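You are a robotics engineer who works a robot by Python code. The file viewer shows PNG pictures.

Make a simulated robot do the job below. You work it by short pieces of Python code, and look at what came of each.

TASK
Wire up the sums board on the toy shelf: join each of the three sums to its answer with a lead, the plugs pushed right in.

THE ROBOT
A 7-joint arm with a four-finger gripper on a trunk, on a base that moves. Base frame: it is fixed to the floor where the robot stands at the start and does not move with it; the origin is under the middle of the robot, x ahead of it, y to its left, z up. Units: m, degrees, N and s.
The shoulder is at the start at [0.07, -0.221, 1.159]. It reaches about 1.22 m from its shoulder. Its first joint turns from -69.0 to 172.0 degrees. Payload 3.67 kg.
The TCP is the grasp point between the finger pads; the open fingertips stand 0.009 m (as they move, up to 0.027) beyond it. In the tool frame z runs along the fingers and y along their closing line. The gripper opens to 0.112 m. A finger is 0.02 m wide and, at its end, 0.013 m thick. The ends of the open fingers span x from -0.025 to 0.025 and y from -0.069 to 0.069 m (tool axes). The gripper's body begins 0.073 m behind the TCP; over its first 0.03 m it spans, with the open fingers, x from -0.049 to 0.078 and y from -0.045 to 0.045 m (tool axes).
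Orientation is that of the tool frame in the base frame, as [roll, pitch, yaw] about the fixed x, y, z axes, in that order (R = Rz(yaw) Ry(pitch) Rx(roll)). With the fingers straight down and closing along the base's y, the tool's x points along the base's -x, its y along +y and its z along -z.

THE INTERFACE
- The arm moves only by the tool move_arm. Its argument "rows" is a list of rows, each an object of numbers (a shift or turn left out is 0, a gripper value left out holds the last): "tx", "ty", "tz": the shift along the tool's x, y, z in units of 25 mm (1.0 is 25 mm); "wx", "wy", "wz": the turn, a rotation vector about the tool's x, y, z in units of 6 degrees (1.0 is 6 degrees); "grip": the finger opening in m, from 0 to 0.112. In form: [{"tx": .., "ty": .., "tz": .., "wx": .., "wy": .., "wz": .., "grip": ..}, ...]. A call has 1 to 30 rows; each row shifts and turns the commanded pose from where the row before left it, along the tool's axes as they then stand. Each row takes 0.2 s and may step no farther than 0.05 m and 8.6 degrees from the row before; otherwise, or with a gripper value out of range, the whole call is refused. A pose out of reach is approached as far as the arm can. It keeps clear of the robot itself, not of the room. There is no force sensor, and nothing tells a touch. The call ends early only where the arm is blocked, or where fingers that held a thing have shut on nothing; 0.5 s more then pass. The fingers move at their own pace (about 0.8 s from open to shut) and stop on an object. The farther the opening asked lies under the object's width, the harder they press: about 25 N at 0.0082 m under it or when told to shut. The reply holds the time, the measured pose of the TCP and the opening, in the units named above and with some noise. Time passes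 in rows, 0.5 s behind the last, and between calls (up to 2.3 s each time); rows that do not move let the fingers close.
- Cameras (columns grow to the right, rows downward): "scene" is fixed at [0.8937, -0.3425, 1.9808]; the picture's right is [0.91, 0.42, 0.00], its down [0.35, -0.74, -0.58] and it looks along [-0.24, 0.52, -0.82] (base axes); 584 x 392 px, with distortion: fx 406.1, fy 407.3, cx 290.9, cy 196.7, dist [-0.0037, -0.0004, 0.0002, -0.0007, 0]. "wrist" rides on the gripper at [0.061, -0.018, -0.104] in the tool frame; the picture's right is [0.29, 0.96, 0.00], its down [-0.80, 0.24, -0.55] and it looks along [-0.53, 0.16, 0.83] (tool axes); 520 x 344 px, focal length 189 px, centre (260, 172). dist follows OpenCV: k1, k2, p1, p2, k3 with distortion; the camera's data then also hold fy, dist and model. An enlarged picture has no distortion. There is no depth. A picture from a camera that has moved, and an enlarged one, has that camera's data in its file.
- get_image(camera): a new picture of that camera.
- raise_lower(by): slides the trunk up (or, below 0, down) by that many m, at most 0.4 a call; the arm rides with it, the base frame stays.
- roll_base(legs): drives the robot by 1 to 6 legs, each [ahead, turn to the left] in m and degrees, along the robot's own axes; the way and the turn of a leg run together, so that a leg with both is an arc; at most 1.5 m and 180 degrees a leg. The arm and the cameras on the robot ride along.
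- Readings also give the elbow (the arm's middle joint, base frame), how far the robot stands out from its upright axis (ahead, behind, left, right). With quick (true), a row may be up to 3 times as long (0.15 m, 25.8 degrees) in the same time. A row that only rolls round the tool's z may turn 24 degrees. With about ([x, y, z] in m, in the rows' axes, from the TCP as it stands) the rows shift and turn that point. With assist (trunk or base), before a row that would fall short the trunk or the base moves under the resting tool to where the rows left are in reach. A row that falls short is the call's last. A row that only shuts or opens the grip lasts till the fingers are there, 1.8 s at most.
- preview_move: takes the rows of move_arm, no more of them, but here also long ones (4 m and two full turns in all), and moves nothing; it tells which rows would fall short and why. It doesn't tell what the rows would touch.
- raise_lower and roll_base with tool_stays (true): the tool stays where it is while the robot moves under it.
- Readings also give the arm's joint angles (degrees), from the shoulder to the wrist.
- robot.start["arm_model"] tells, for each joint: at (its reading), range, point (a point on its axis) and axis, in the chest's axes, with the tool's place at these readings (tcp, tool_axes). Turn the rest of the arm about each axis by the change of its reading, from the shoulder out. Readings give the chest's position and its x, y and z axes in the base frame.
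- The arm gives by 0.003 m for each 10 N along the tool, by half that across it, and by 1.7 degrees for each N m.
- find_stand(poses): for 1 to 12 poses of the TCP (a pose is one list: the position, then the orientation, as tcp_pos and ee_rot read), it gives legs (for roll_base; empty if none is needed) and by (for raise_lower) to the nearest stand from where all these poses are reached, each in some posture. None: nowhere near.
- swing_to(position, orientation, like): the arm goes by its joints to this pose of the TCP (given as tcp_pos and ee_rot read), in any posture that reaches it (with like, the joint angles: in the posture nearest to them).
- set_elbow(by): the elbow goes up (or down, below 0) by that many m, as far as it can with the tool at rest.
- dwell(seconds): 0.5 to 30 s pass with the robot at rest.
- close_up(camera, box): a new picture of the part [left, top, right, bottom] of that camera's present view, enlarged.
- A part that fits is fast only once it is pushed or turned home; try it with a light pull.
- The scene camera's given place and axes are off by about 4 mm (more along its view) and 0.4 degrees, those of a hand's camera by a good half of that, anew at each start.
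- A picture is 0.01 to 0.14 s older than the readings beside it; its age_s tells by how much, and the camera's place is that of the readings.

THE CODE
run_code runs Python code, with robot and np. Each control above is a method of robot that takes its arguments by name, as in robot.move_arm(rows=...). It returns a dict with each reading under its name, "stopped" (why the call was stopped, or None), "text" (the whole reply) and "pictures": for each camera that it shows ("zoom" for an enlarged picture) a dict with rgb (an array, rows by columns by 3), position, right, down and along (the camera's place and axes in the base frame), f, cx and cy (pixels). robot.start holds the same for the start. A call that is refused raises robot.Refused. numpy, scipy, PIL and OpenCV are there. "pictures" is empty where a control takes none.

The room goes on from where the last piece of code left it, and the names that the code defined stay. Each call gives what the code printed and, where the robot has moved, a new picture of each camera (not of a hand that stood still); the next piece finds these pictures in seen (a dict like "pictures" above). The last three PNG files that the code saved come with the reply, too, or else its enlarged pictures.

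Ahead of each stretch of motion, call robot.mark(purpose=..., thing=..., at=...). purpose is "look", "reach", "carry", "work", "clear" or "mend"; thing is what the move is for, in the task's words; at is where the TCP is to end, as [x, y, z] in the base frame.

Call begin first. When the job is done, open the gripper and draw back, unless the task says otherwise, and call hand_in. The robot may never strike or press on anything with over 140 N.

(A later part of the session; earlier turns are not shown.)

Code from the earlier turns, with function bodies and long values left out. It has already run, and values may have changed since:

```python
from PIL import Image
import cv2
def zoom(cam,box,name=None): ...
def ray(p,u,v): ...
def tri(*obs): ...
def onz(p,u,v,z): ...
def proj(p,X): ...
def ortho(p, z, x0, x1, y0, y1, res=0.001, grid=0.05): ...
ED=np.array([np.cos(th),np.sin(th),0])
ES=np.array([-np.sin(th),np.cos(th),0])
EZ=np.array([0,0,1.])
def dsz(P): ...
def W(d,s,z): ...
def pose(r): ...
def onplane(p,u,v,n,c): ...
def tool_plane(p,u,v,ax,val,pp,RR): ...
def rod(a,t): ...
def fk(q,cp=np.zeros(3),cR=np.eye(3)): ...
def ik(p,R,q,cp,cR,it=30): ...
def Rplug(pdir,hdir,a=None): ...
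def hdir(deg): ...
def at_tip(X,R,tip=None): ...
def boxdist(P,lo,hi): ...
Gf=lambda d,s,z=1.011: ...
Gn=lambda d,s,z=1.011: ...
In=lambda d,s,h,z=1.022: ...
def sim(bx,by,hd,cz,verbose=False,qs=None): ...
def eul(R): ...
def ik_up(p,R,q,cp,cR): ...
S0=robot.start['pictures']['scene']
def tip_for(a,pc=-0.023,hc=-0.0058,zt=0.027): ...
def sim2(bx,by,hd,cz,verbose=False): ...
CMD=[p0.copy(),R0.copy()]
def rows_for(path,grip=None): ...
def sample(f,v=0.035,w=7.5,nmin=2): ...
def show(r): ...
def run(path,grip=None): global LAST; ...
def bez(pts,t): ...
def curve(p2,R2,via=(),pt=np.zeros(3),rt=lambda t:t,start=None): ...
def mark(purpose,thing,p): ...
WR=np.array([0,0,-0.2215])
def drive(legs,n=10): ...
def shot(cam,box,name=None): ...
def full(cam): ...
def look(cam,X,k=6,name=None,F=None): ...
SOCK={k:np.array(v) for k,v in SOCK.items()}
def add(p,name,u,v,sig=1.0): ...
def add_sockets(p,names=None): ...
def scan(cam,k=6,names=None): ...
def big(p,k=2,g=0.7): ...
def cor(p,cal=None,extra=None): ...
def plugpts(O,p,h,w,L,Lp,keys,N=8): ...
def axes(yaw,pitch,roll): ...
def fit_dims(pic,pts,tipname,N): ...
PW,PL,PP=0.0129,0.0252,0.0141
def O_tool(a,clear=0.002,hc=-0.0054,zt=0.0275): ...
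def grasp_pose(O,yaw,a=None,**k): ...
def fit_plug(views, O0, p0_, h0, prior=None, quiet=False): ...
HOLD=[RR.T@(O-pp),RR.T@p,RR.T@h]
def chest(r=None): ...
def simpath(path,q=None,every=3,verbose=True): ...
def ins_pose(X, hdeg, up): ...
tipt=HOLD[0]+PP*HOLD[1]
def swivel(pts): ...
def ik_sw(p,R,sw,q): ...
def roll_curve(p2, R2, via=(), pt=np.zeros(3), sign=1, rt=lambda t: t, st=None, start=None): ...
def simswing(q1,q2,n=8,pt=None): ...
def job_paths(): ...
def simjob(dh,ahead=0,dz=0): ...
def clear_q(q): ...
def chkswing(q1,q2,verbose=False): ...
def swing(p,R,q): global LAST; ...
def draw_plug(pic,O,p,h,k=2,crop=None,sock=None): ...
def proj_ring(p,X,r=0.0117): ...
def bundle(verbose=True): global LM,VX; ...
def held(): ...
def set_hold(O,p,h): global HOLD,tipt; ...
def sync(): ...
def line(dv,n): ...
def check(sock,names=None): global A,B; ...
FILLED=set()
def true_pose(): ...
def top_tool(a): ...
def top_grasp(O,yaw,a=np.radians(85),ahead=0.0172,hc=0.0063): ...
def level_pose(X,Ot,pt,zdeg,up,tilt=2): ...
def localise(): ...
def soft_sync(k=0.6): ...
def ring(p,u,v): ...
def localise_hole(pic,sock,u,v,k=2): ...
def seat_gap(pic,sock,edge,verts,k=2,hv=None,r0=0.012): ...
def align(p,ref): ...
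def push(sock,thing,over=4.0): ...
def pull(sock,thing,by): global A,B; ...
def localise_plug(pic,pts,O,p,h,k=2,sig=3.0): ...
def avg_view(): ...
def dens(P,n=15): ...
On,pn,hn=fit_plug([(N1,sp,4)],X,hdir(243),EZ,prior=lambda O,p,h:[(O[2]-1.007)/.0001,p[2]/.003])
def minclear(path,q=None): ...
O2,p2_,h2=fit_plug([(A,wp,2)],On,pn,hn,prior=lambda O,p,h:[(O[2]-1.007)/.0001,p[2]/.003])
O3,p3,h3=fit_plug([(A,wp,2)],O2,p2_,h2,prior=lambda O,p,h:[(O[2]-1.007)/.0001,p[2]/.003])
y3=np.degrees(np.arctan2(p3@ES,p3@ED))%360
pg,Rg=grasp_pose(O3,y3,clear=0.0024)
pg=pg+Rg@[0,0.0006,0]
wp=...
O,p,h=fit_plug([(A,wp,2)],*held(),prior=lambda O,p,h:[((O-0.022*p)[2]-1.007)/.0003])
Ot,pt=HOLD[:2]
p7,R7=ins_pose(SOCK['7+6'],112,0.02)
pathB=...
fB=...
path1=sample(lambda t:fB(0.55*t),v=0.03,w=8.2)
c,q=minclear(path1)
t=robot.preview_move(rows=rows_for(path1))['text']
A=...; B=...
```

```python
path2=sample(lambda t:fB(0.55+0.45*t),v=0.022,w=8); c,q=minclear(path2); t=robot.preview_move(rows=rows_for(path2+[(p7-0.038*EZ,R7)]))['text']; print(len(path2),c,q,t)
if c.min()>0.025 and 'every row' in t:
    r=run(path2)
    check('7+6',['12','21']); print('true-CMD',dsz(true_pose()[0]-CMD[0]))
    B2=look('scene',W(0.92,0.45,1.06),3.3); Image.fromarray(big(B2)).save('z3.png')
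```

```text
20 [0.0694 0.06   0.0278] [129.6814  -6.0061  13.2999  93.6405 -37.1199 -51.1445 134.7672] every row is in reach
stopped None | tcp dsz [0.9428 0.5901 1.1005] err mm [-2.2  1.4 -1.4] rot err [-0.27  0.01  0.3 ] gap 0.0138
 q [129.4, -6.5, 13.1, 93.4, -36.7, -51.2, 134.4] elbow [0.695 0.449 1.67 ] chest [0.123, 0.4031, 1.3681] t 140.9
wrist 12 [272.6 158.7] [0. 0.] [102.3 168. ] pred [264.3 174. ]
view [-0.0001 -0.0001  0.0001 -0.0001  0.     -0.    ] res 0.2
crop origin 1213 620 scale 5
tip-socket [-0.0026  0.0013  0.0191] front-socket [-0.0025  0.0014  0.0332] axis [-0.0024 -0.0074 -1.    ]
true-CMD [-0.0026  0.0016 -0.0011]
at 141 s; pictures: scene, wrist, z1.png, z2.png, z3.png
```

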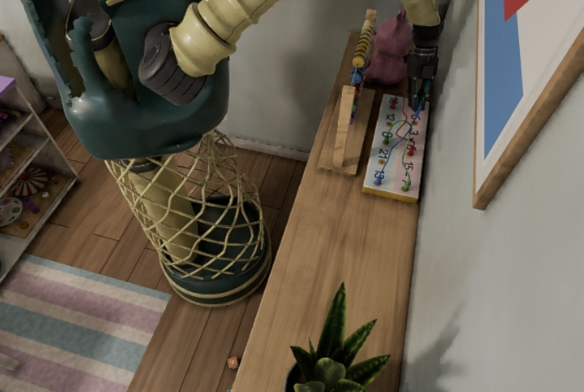

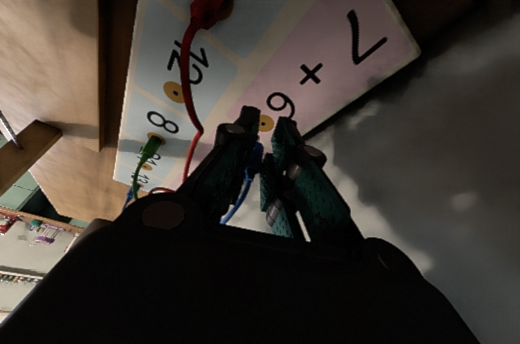

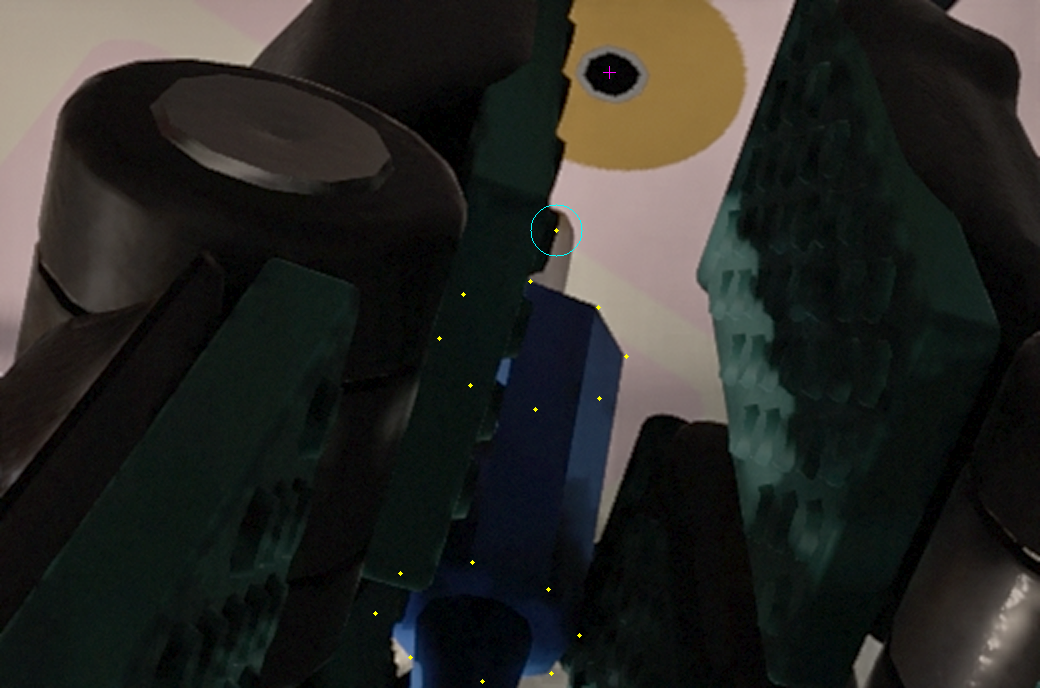

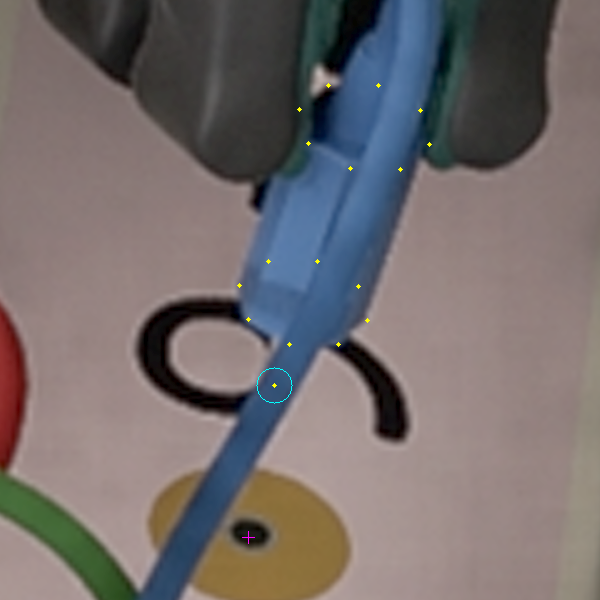

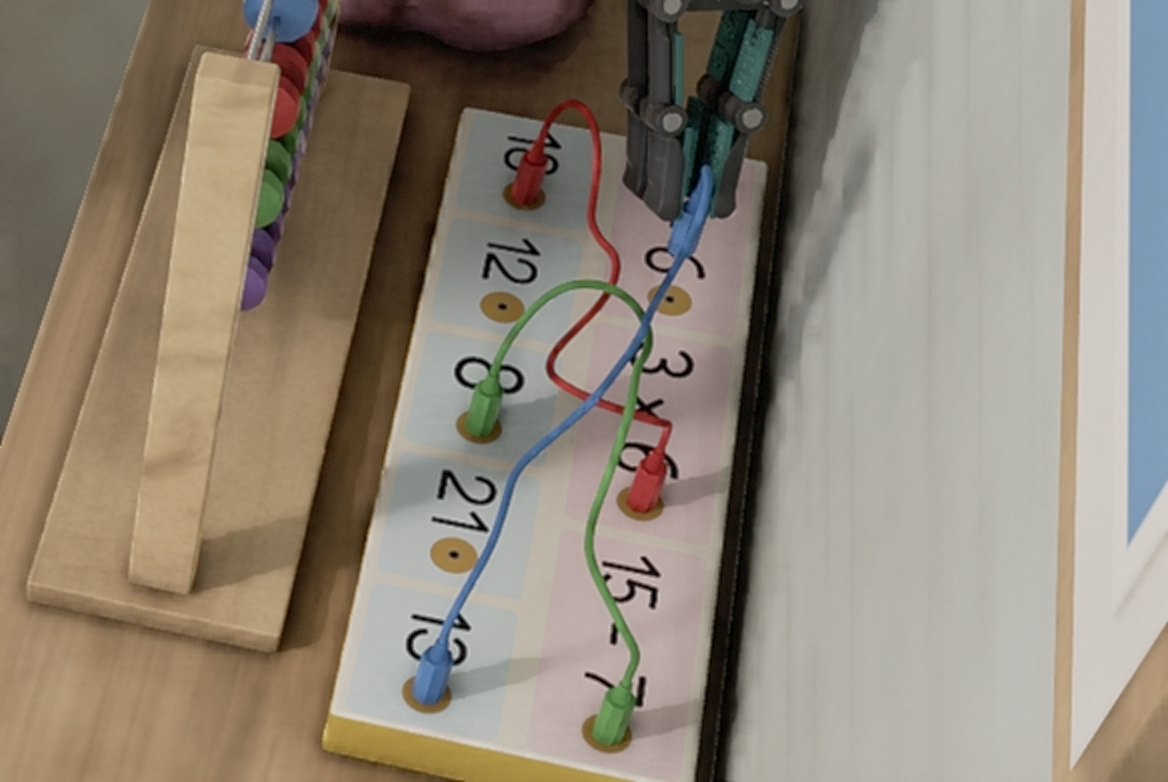

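```python
localise_hole(A,'7+6',612,74)
wp={('f',0):(529,280),('f',1):(596,305),('f',2):(623,355),('r',1):(547,589),('r',2):(578,636)}
sp={('f',5):(249,315),('f',6):(240,282),('r',5):(308,140)}
O_,p_,h_=held(); c=cor(B); print({k:(proj(c,plugpts(O_,p_,rod(p_,-np.pi/8)@h_,PW,PL,PP,[k]))[0]*5+2-[1213,620]).round() for k in [('f',5),('f',6),('f',7),('r',5),('r',6)]})
print('true-CMD',dsz(true_pose()[0]-CMD[0]))
CMD[0]=true_pose()[0].copy(); soft_sync()
p2,R2=ins_pose(SOCK['7+6'],112,0.0035)
r=run(sample(curve(p2,R2,via=[p2+0.007*EZ]),v=0.01))
check('7+6',['12']); print('true-CMD',dsz(true_pose()[0]-CMD[0]))
```

```text
view [-0.     -0.0005 -0.0001 -0.0001 -0.0003 -0.0005]
{('f', 5): array([287., 347.]), ('f', 6): array([246., 322.]), ('f', 7): array([238., 288.]), ('r', 5): array([348., 172.]), ('r', 6): array([307., 147.])}
true-CMD [-0.0026  0.0012 -0.0013]
stopped None | tcp dsz [0.9462 0.5892 1.0848] err mm [ 1.3  0.5 -0.6] rot err [-0.21  0.14  0.16] gap 0.0138
 q [128.0, -6.8, 12.4, 92.7, -36.7, -50.2, 134.5] elbow [0.702 0.453 1.659] chest [0.123, 0.403, 1.3681] t 141.9
view [0. 0. 0. 0. 0. 0.] res 0.0
crop origin 1213 627 scale 5
tip-socket [ 0.0016 -0.0002  0.003 ] front-socket [ 0.0016 -0.0001  0.0171] axis [-0.0019 -0.0044 -1.    ]
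true-CMD [ 0.0016  0.     -0.0006]
at 142 s; pictures: scene, wrist, z1.png, z2.png
```

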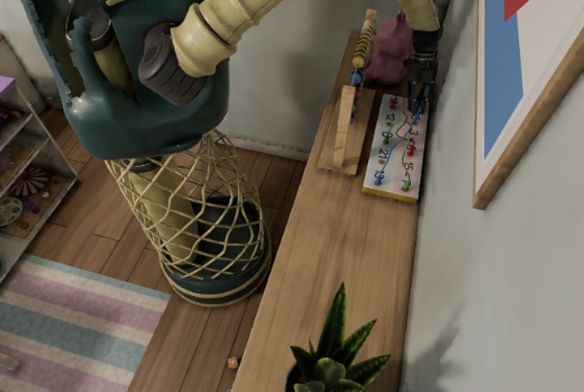

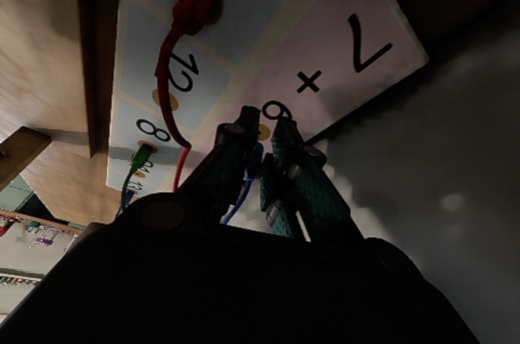

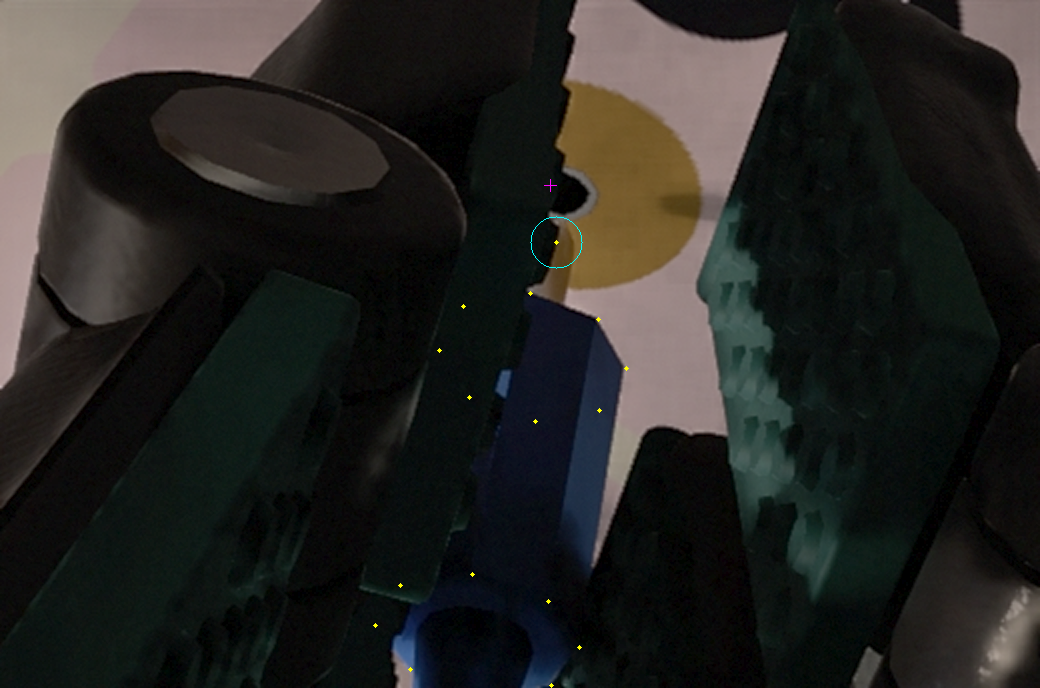

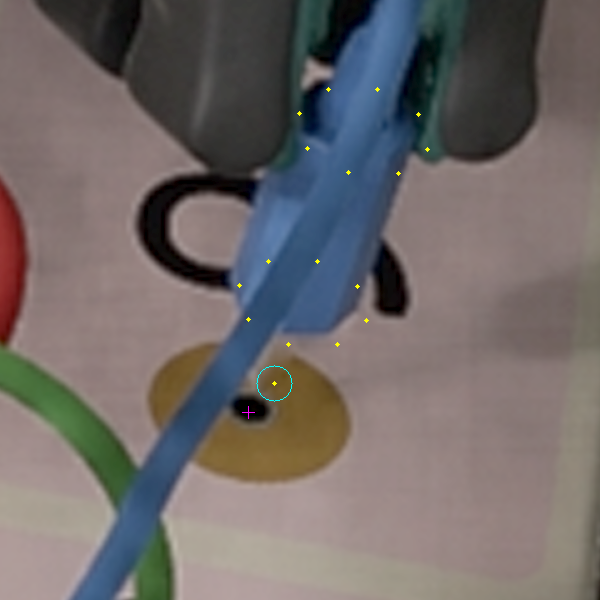

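```python
localise_hole(A,'7+6',563,193)
wp={('f',0):(529,292),('f',1):(596,317),('f',2):(624,367),('r',1):(547,601),('r',2):(578,648)}
sp={('f',5):(280,332),('f',4):(329,332),('f',3):(357,308),('f',7):(231,275)}
sp={k:(v[0]+1213-2,v[1]+627-2) for k,v in sp.items()}
p_=held()[1]
O,p,h=fit_plug([(A,wp,2),(B,sp,5)],*held(),prior=lambda O,p,h:(p-p_)/0.01); set_hold(O,p,h); print('tip-socket',dsz(O+PP*p-SOCK['7+6']))
```

```text
view [-0.0008 -0.0006 -0.     -0.0003  0.0004 -0.0005]
O [0.9548 0.5614 1.048 ] p [-0.0013 -0.0077 -1.    ] | tool O [-0.0122 -0.0014  0.0453] tip [-0.0067 -0.0011  0.0583] a 22.8 side 1.1 roll -0.5 res 0.8 sd [0.0002 0.0002 0.0002 0.0057 0.0054 0.0167]
hold [-0.0116 -0.0005  0.045 ] [0.3886 0.0203 0.9212] corner clearance 0.0024
tip-socket [0.0001 0.0002 0.0038]
at 142 s; pictures: none, as the robot has not moved
```

```python
r=push('7+6','blue lead, second plug into the 7 + 6 socket',over=4.2)
check('7+6',['12']); print('true-CMD',dsz(true_pose()[0]-CMD[0]))
```

```text
stopped None | tcp dsz [0.9467 0.5885 1.0671] err mm [ 1.8 -0.1  3.2] rot err [-0.48 -0.27 -0.32] gap 0.0138
 q [126.4, -7.3, 12.0, 92.2, -37.5, -49.5, 135.9] elbow [0.703 0.461 1.645] chest [0.1205, 0.4025, 1.3694] t 143.9
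wrist 12 [276.  164.2] [0. 0.] [ 99.4 192.1] pred [263.5 174. ]
view [-0.0008  0.0002 -0.0003  0.0003  0.0004 -0.0005] res 1.7
crop origin 1203 628 scale 5
tip-socket [-0.0002  0.0002 -0.0137] front-socket [-0.0002  0.0004  0.0004] axis [ 0.0031 -0.013  -0.9999]
true-CMD [0.0005 0.0001 0.0031]
at 144 s; pictures: scene, wrist, z1.png, z2.png
```

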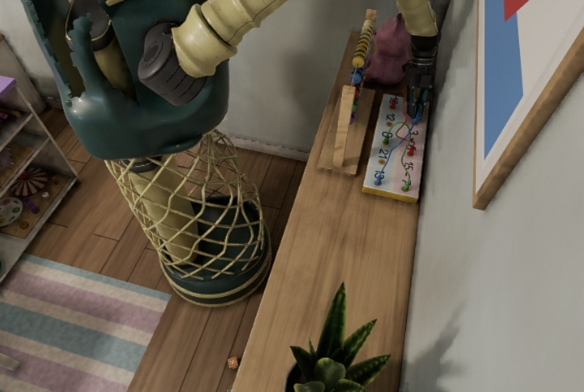

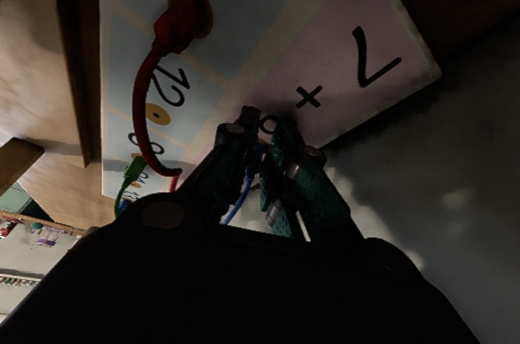

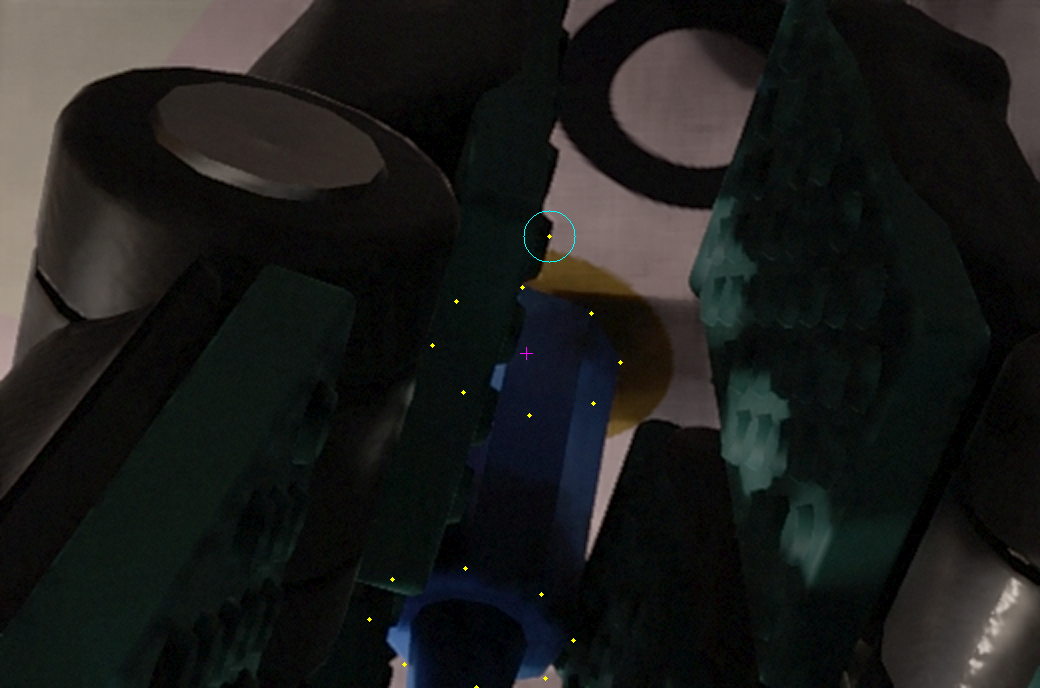

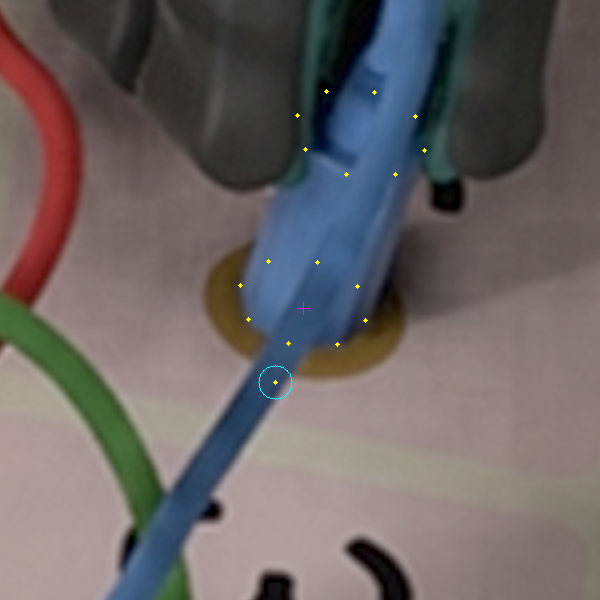

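```python
pull('7+6','blue lead, light pull on the plug in 7 + 6',0.0055)
neutral=CMD[0]-0.0016*EZ
Re=Rplug(-EZ,hdir(125),np.radians(8)); pe=W(0.885,0.45,1.29)
pathE=sample(curve(pe,Re,via=[neutral+0.13*EZ],start=(neutral,CMD[1]),rt=lambda t:(t-0.25)/0.75),v=0.03)
simpath(pathE,every=1); print(robot.preview_move(rows=rows_for(pathE))['text'])
```

```text
stopped None | tcp dsz [0.9467 0.5879 1.0674] err mm [ 1.8 -0.7 -2. ] rot err [ 0.11 -0.13 -0.18] gap 0.0138
 q [126.7, -7.0, 12.1, 92.7, -37.4, -48.8, 135.8] elbow [0.705 0.456 1.645] chest [0.1211, 0.403, 1.3683] t 144.7
true-CMD [ 0.0001 -0.0001 -0.003 ]
0 [128.  -7.  12.  93. -37. -50. 135.] e 0.0001 tcp [0.945 0.588 1.079] elb [0.7  0.45 1.66] arm-abacus 0.061 hand-abacus 0.101 wall 0.028
1 [130.  -6.  13.  94. -37. -51. 134.] e 0.0000 tcp [0.944 0.586 1.101] elb [0.7  0.45 1.67] arm-abacus 0.068 hand-abacus 0.100 wall 0.029
2 [132.  -5.  13.  95. -37. -52. 134.] e 0.0000 tcp [0.941 0.581 1.128] elb [0.69 0.43 1.69] arm-abacus 0.077 hand-abacus 0.098 wall 0.031
3 [135.  -3.  14.  97. -37. -52. 131.] e 0.0000 tcp [0.938 0.572 1.154] elb [0.68 0.41 1.71] arm-abacus 0.087 hand-abacus 0.092 wall 0.035
4 [138.  -0.  15. 100. -37. -51. 129.] e 0.0000 tcp [0.933 0.56  1.178] elb [0.68 0.38 1.73] arm-abacus 0.096 hand-abacus 0.086 wall 0.040
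5 [141.   2.  16. 102. -37. -51. 126.] e 0.0000 tcp [0.926 0.546 1.201] elb [0.67 0.35 1.75] arm-abacus 0.104 hand-abacus 0.078 wall 0.046
6 [144.   5.  16. 105. -38. -51. 124.] e 0.0000 tcp [0.919 0.529 1.222] elb [0.66 0.32 1.77] arm-abacus 0.114 hand-abacus 0.070 wall 0.053
7 [146.   8.  16. 107. -38. -50. 121.] e 0.0000 tcp [0.911 0.511 1.241] elb [0.66 0.28 1.78] arm-abacus 0.124 hand-abacus 0.062 wall 0.061
8 [149.  11.  16. 110. -39. -50. 119.] e 0.0000 tcp [0.903 0.492 1.259] elb [0.65 0.25 1.79] arm-abacus 0.134 hand-abacus 0.057 wall 0.069
9 [152.  14.  16. 112. -39. -51. 117.] e 0.0000 tcp [0.894 0.471 1.275] elb [0.64 0.22 1.8 ] arm-abacus 0.144 hand-abacus 0.056 wall 0.077
10 [154.  16.  15. 114. -39. -51. 115.] e 0.0000 tcp [0.888 0.457 1.285] elb [0.63 0.19 1.8 ] arm-abacus 0.151 hand-abacus 0.058 wall 0.083
11 [155.  17.  15. 114. -39. -51. 115.] e 0.0002 tcp [0.885 0.45  1.29 ] elb [0.63 0.18 1.81] arm-abacus 0.154 hand-abacus 0.059 wall 0.086
every row is in reach
at 145 s; pictures: scene, wrist, z1.png
```

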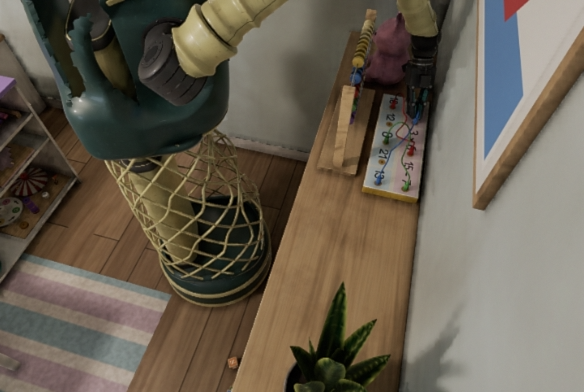

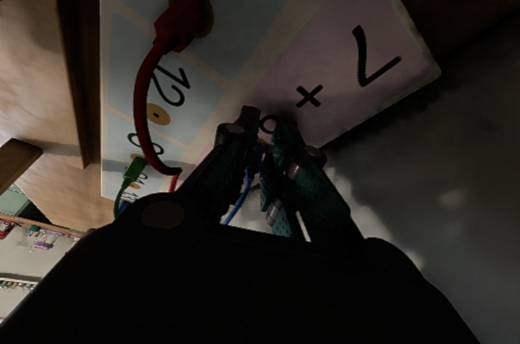

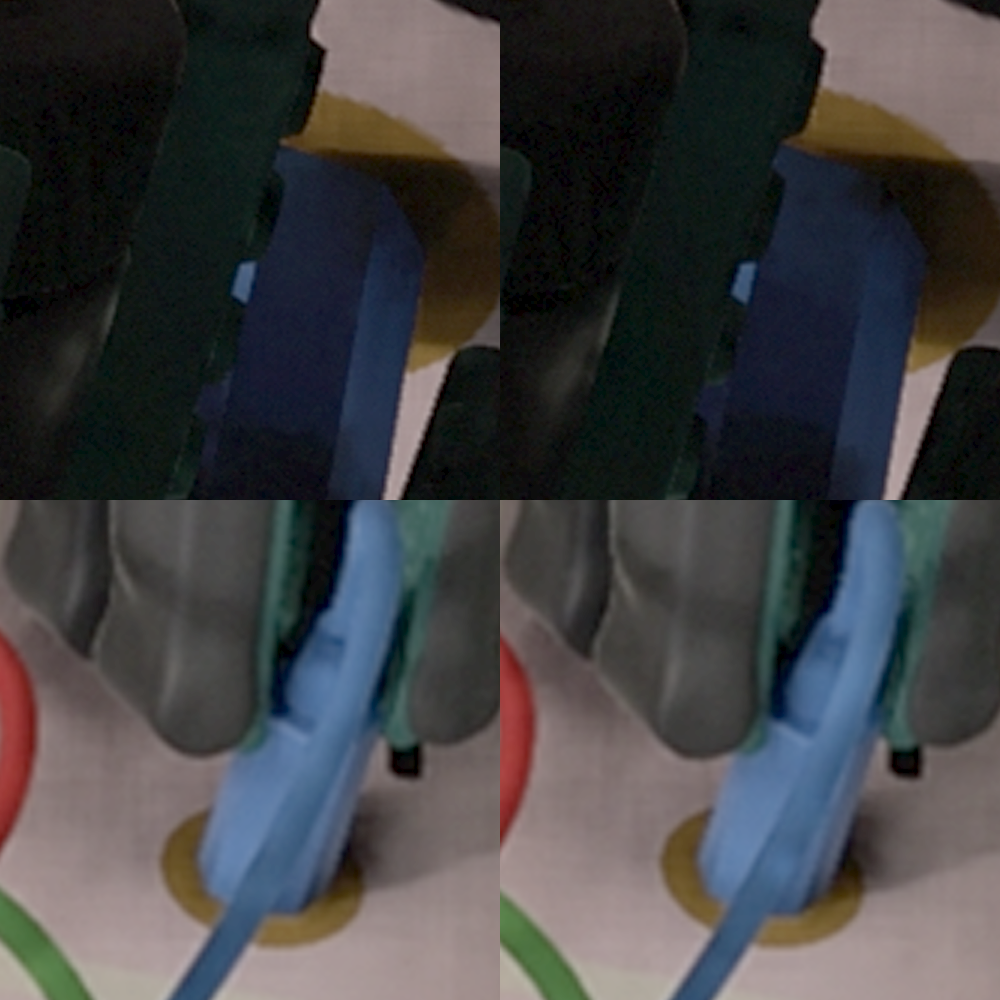

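```python
FILLED.add('7+6')
mark('clear','sums board',pe)
r=run([(neutral,CMD[1].copy())]*2,lambda i,n:None if i==0 else 0.03)
r=run(pathE,lambda i,n:0.1 if i>=8 else None)
B=look('scene',W(0.91,0.46,1.05),3.3); Image.fromarray(big(B)).save('z1.png')
T=[]
for n in ['7+6','3x6','15-7','13','18','8']:
    Z=look('scene',SOCK[n],6); c=cor(Z); im=big(Z,4).copy()
    a=np.linspace(np.pi*1.05,np.pi*2.05,9); P=SOCK[n]+0.007*np.stack([np.cos(a),np.sin(a),0*a],1)
    for q in proj(c,P): cv2.circle(im,tuple(np.round(q*4+1.5).astype(int)),1,(255,255,0),-1)
    u,v=(proj(c,SOCK[n])*4).astype(int); t=im[v-260:v+110,u-170:u+170].copy(); cv2.putText(t,n,(5,25),0,0.8,(255,255,255),2); T.append(t)
Image.fromarray(np.vstack([np.hstack(T[:3]),np.hstack(T[3:])])).save('z2.png')
S1=full('scene'); Image.fromarray(cv2.resize(np.hstack([S0['rgb'][:,240:470],S1['rgb'][:,240:470]]),None,fx=2.2,fy=2.2,interpolation=cv2.INTER_CUBIC)).save('z3.png')
```

```text
stopped None | tcp dsz [0.9457 0.5868 1.0663] err mm [ 0.8 -1.8 -1.5] rot err [ 0.11 -0.13 -0.18] gap 0.03
 q [126.6, -7.0, 12.1, 92.6, -37.4, -48.8, 135.7] elbow [0.707 0.46  1.652] chest [0.1208, 0.403, 1.3684] t 145.4
stopped None | tcp dsz [0.8864 0.4503 1.2883] err mm [ 1.4  0.3 -1.7] rot err [-0.    0.   -0.05] gap 0.0995
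 q [154.7, 17.0, 15.2, 114.3, -39.5, -51.0, 115.0] elbow [0.627 0.182 1.808] chest [0.1209, 0.4029, 1.3682] t 148.4
at 148 s; pictures: scene, wrist, z1.png, z2.png, z3.png
```

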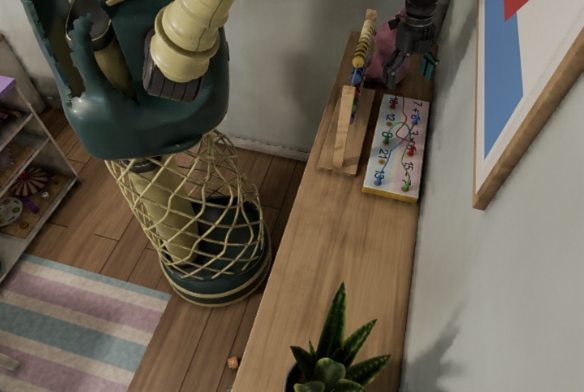

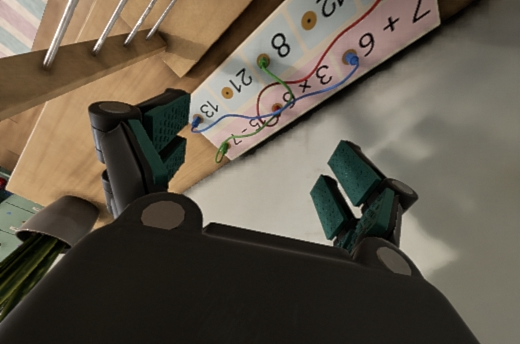

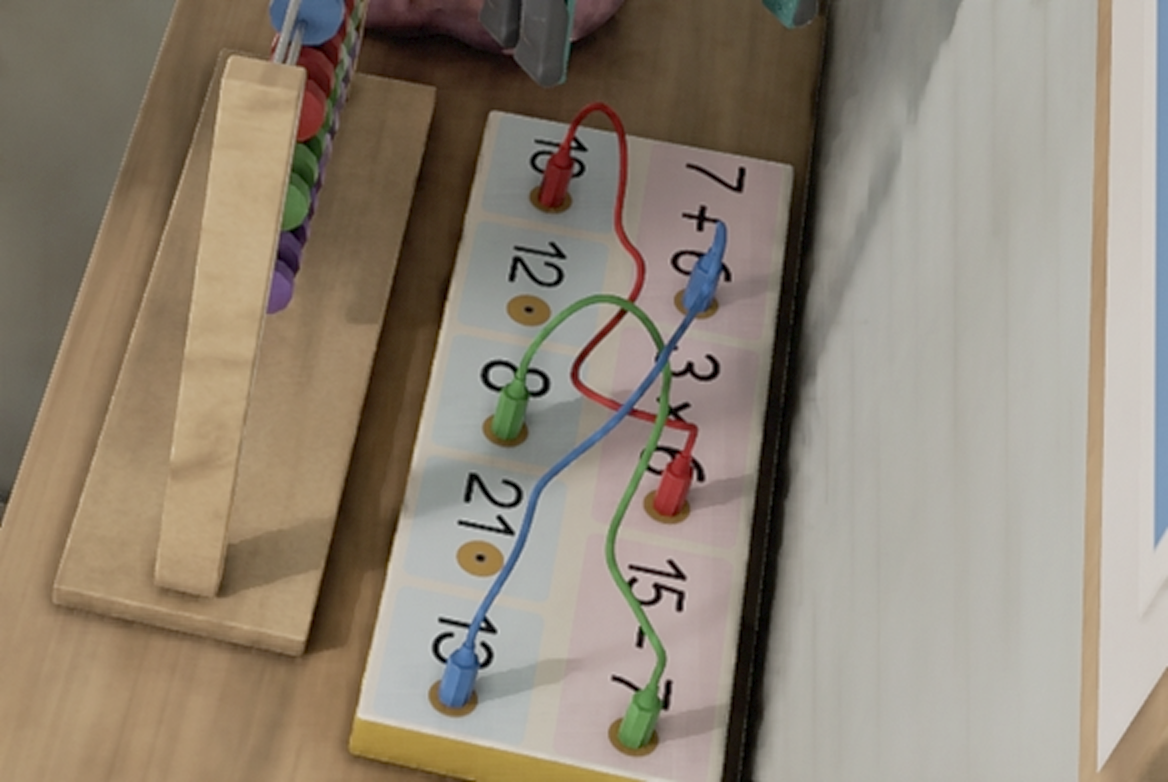

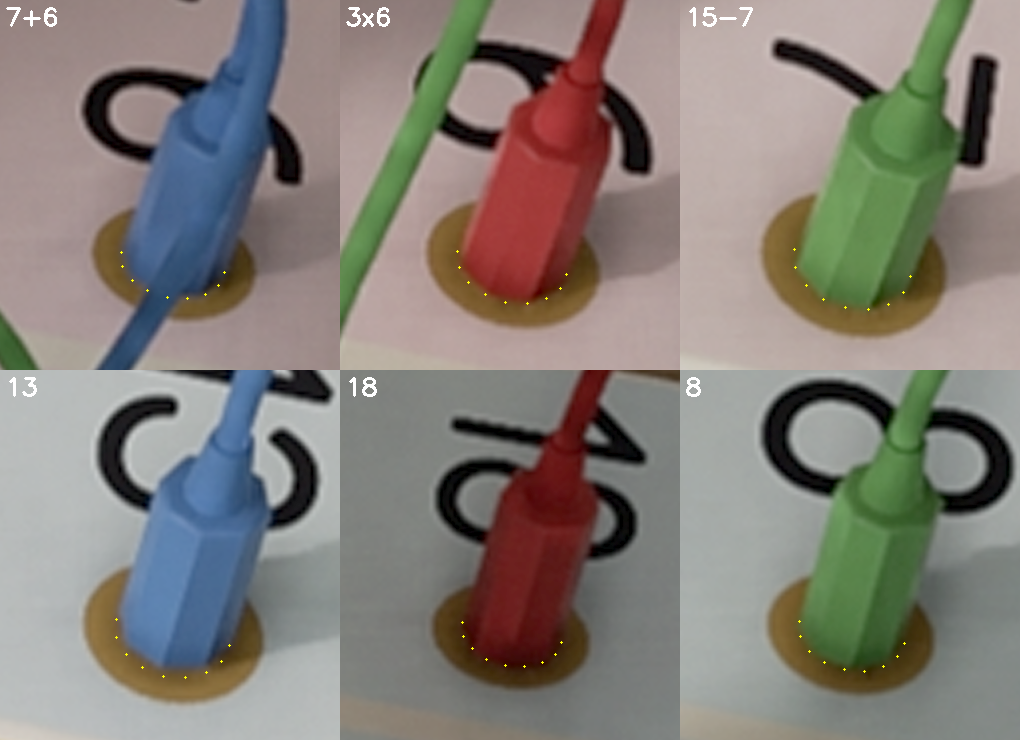

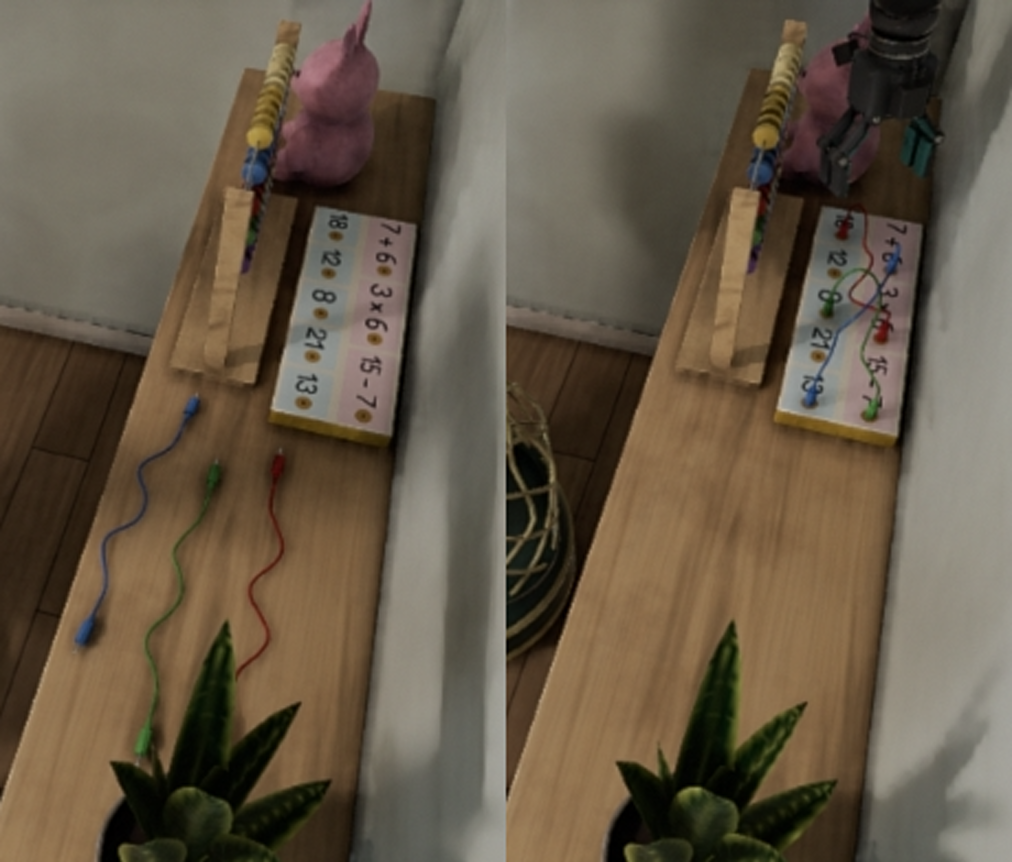

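```python
import glob,os
Z=look('scene',SOCK['13'],6); fs=sorted(glob.glob('*_zoom.png')); print(len(fs),fs[-3:])
ref=Z['rgb'].astype(np.float32); sc=[]
for f_ in fs[:-1]:
    im=np.array(Image.open(f_).convert('RGB')).astype(np.float32)
    if im.shape==ref.shape: sc.append((float(np.abs(im[165:235,260:330]-ref[165:235,260:330]).mean()),f_))
sc.sort(); print(sc[:6])
ims=[np.array(Image.open(f_).convert('RGB')) for f_ in sorted(f for s,f in sc[:3])]+[Z['rgb']]
Image.fromarray(np.hstack([cv2.resize(i[140:235,262:328],None,fx=5,fy=5,interpolation=cv2.INTER_CUBIC) for i in ims])).save('z1.png')
for i in ims: print((i[203:222,293:300,2].astype(int)-i[203:222,293:300,0]).mean(1).round())
```

```text
0 []
[]
[ 81.  79.  78.  77.  75.  73.  70.  68.  63.  50.  21. -17. -44. -56.
 -62. -67. -71. -71. -61.]
at 148 s; pictures: z1.png
```

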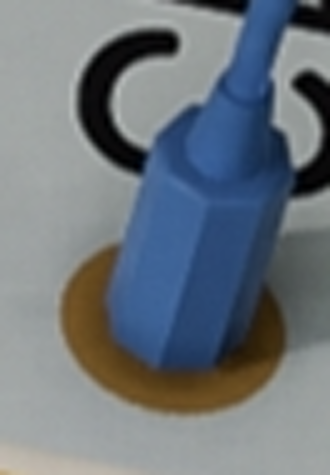

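```python
scan('wrist',names=['12','21']); localise()
def draw_seat(pic,n,k=4,w=230):
    c=cor(pic,extra=VX.get(pic['id']) if pic['cam']=='wrist' else None); im=big(pic,k).copy(); a=np.linspace(0,2*np.pi,17)
    for rr,z,col in ((0.007,0.0005,(255,255,0)),(0.007,0.0257,(255,0,255)),(0.0118,0,(255,255,255))):
        for q in proj(c,SOCK[n]+np.stack([rr*np.cos(a),rr*np.sin(a),0*a+z],1)): cv2.circle(im,tuple(np.round(q*k+(k-1)/2).astype(int)),1,col,-1)
    u,v=(proj(c,SOCK[n]+0.01*EZ)*k).astype(int); print(n,pic['cam'],u-w,v-w); return im[v-w:v+w,u-w:u+w]
A13=look('wrist',SOCK['13'],6); A15=look('wrist',SOCK['15-7'],6); Z15=look('scene',SOCK['15-7'],6)
Image.fromarray(np.vstack([np.hstack([draw_seat(A13,'13'),draw_seat(Z,'13',5)]),np.hstack([draw_seat(A15,'15-7'),draw_seat(Z15,'15-7',5)])])).save('z1.png')
```

```text
wrist 12 [268.5 122.7] [0. 0.] [ 88.  117.2] pred [262.3 128.6]
wrist 21 [264.7 168.4] [0. 0.] [65.9 75.3] pred [262.2 174.6]
view [ 0.0001  0.0004 -0.0006  0.0007 -0.      0.0007] res 1.2
13 wrist 793 495
13 scene 1267 731
15-7 wrist 805 516
15-7 scene 1268 731
at 148 s; pictures: z1.png
```

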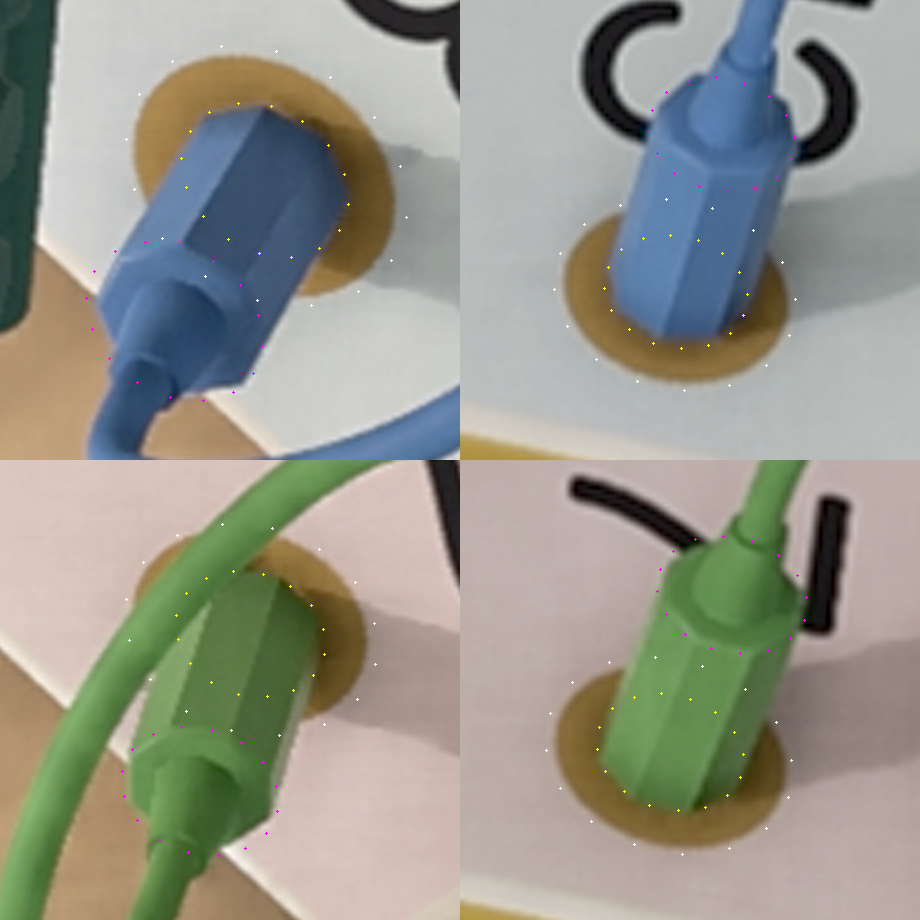

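```python
wp={('f',-2):(202,120),('f',-1):(264,108),('f',0):(322,140),('f',1):(345,196),('r',-2):(122,257),('r',-1):(187,244),('r',0):(246,278)}
wp={k:(v[0]+793-1.5,v[1]+495-1.5) for k,v in wp.items()}
sp={('f',4):(663,338),('f',3):(718,338),('f',5):(614,307),('r',4):(707,176),('r',3):(763,175),('r',5):(659,147)}
sp={k:(v[0]-460+1267-2,v[1]+731-2) for k,v in sp.items()}
O,p,h=fit_plug([(A13,wp,4),(Z,sp,5)],SOCK['13'],-EZ,ES); print('front-socket',dsz(O-SOCK['13']),'lean',np.degrees(np.arccos(-p[2])))
wp={('f',-2):(219,585),('f',-1):(272,574),('f',0):(314,609),('r',-2):(169,733),('r',-1):(226,727),('r',0):(270,760)}
wp={k:(v[0]+805-1.5,v[1]-460+516-1.5) for k,v in wp.items()}
sp={('f',4):(692,811),('f',5):(636,802),('f',6):(600,764),('r',4):(757,647),('r',5):(701,637)}
sp={k:(v[0]-460+1268-2,v[1]-460+731-2) for k,v in sp.items()}
for sh in (0,1):
    O,p,h=fit_plug([(A15,{(k[0],k[1]+sh):v for k,v in wp.items()},4),(Z15,sp,5)],SOCK['15-7'],-EZ,hdir(115)); print('front-socket',dsz(O-SOCK['15-7']),'lean',np.degrees(np.arccos(-p[2])))
```

```text
O [0.8759 0.2822 1.031 ] p [-0.0162 -0.0381 -0.9991] | tool O [-0.0947 -0.1049  0.2731] tip [-0.093  -0.1054  0.2871] a 6.7 side -2.0 roll 5.3 res 1.5 sd [0.0001 0.0002 0.0002 0.0097 0.0079 0.017 ]
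front-socket [-0.     0.     0.001] lean 2.374953102519228
O [0.958  0.2823 1.0291] p [ 0.0069 -0.0333 -0.9994] | tool O [-0.1409 -0.0375  0.2816] tip [-0.1394 -0.0377  0.2956] a 6.2 side -0.8 roll 22.3 res 3.3 sd [0.0002 0.0003 0.0002 0.0109 0.0103 0.0231]
front-socket [ 0.0023 -0.     -0.001 ] lean 1.9513555195244991
O [0.9556 0.2821 1.0306] p [ 0.0001 -0.0291 -0.9996] | tool O [-0.1399 -0.0396  0.2799] tip [-0.1383 -0.0398  0.2939] a 6.6 side -1.0 roll -2.9 res 2.6 sd [0.0002 0.0002 0.0002 0.0113 0.0098 0.0203]
front-socket [-0.0001 -0.0002  0.0004] lean 1.6692334403923093
at 148 s; pictures: none, as the robot has not moved
```

Request:
hand_in()

```text
Handed in.
```

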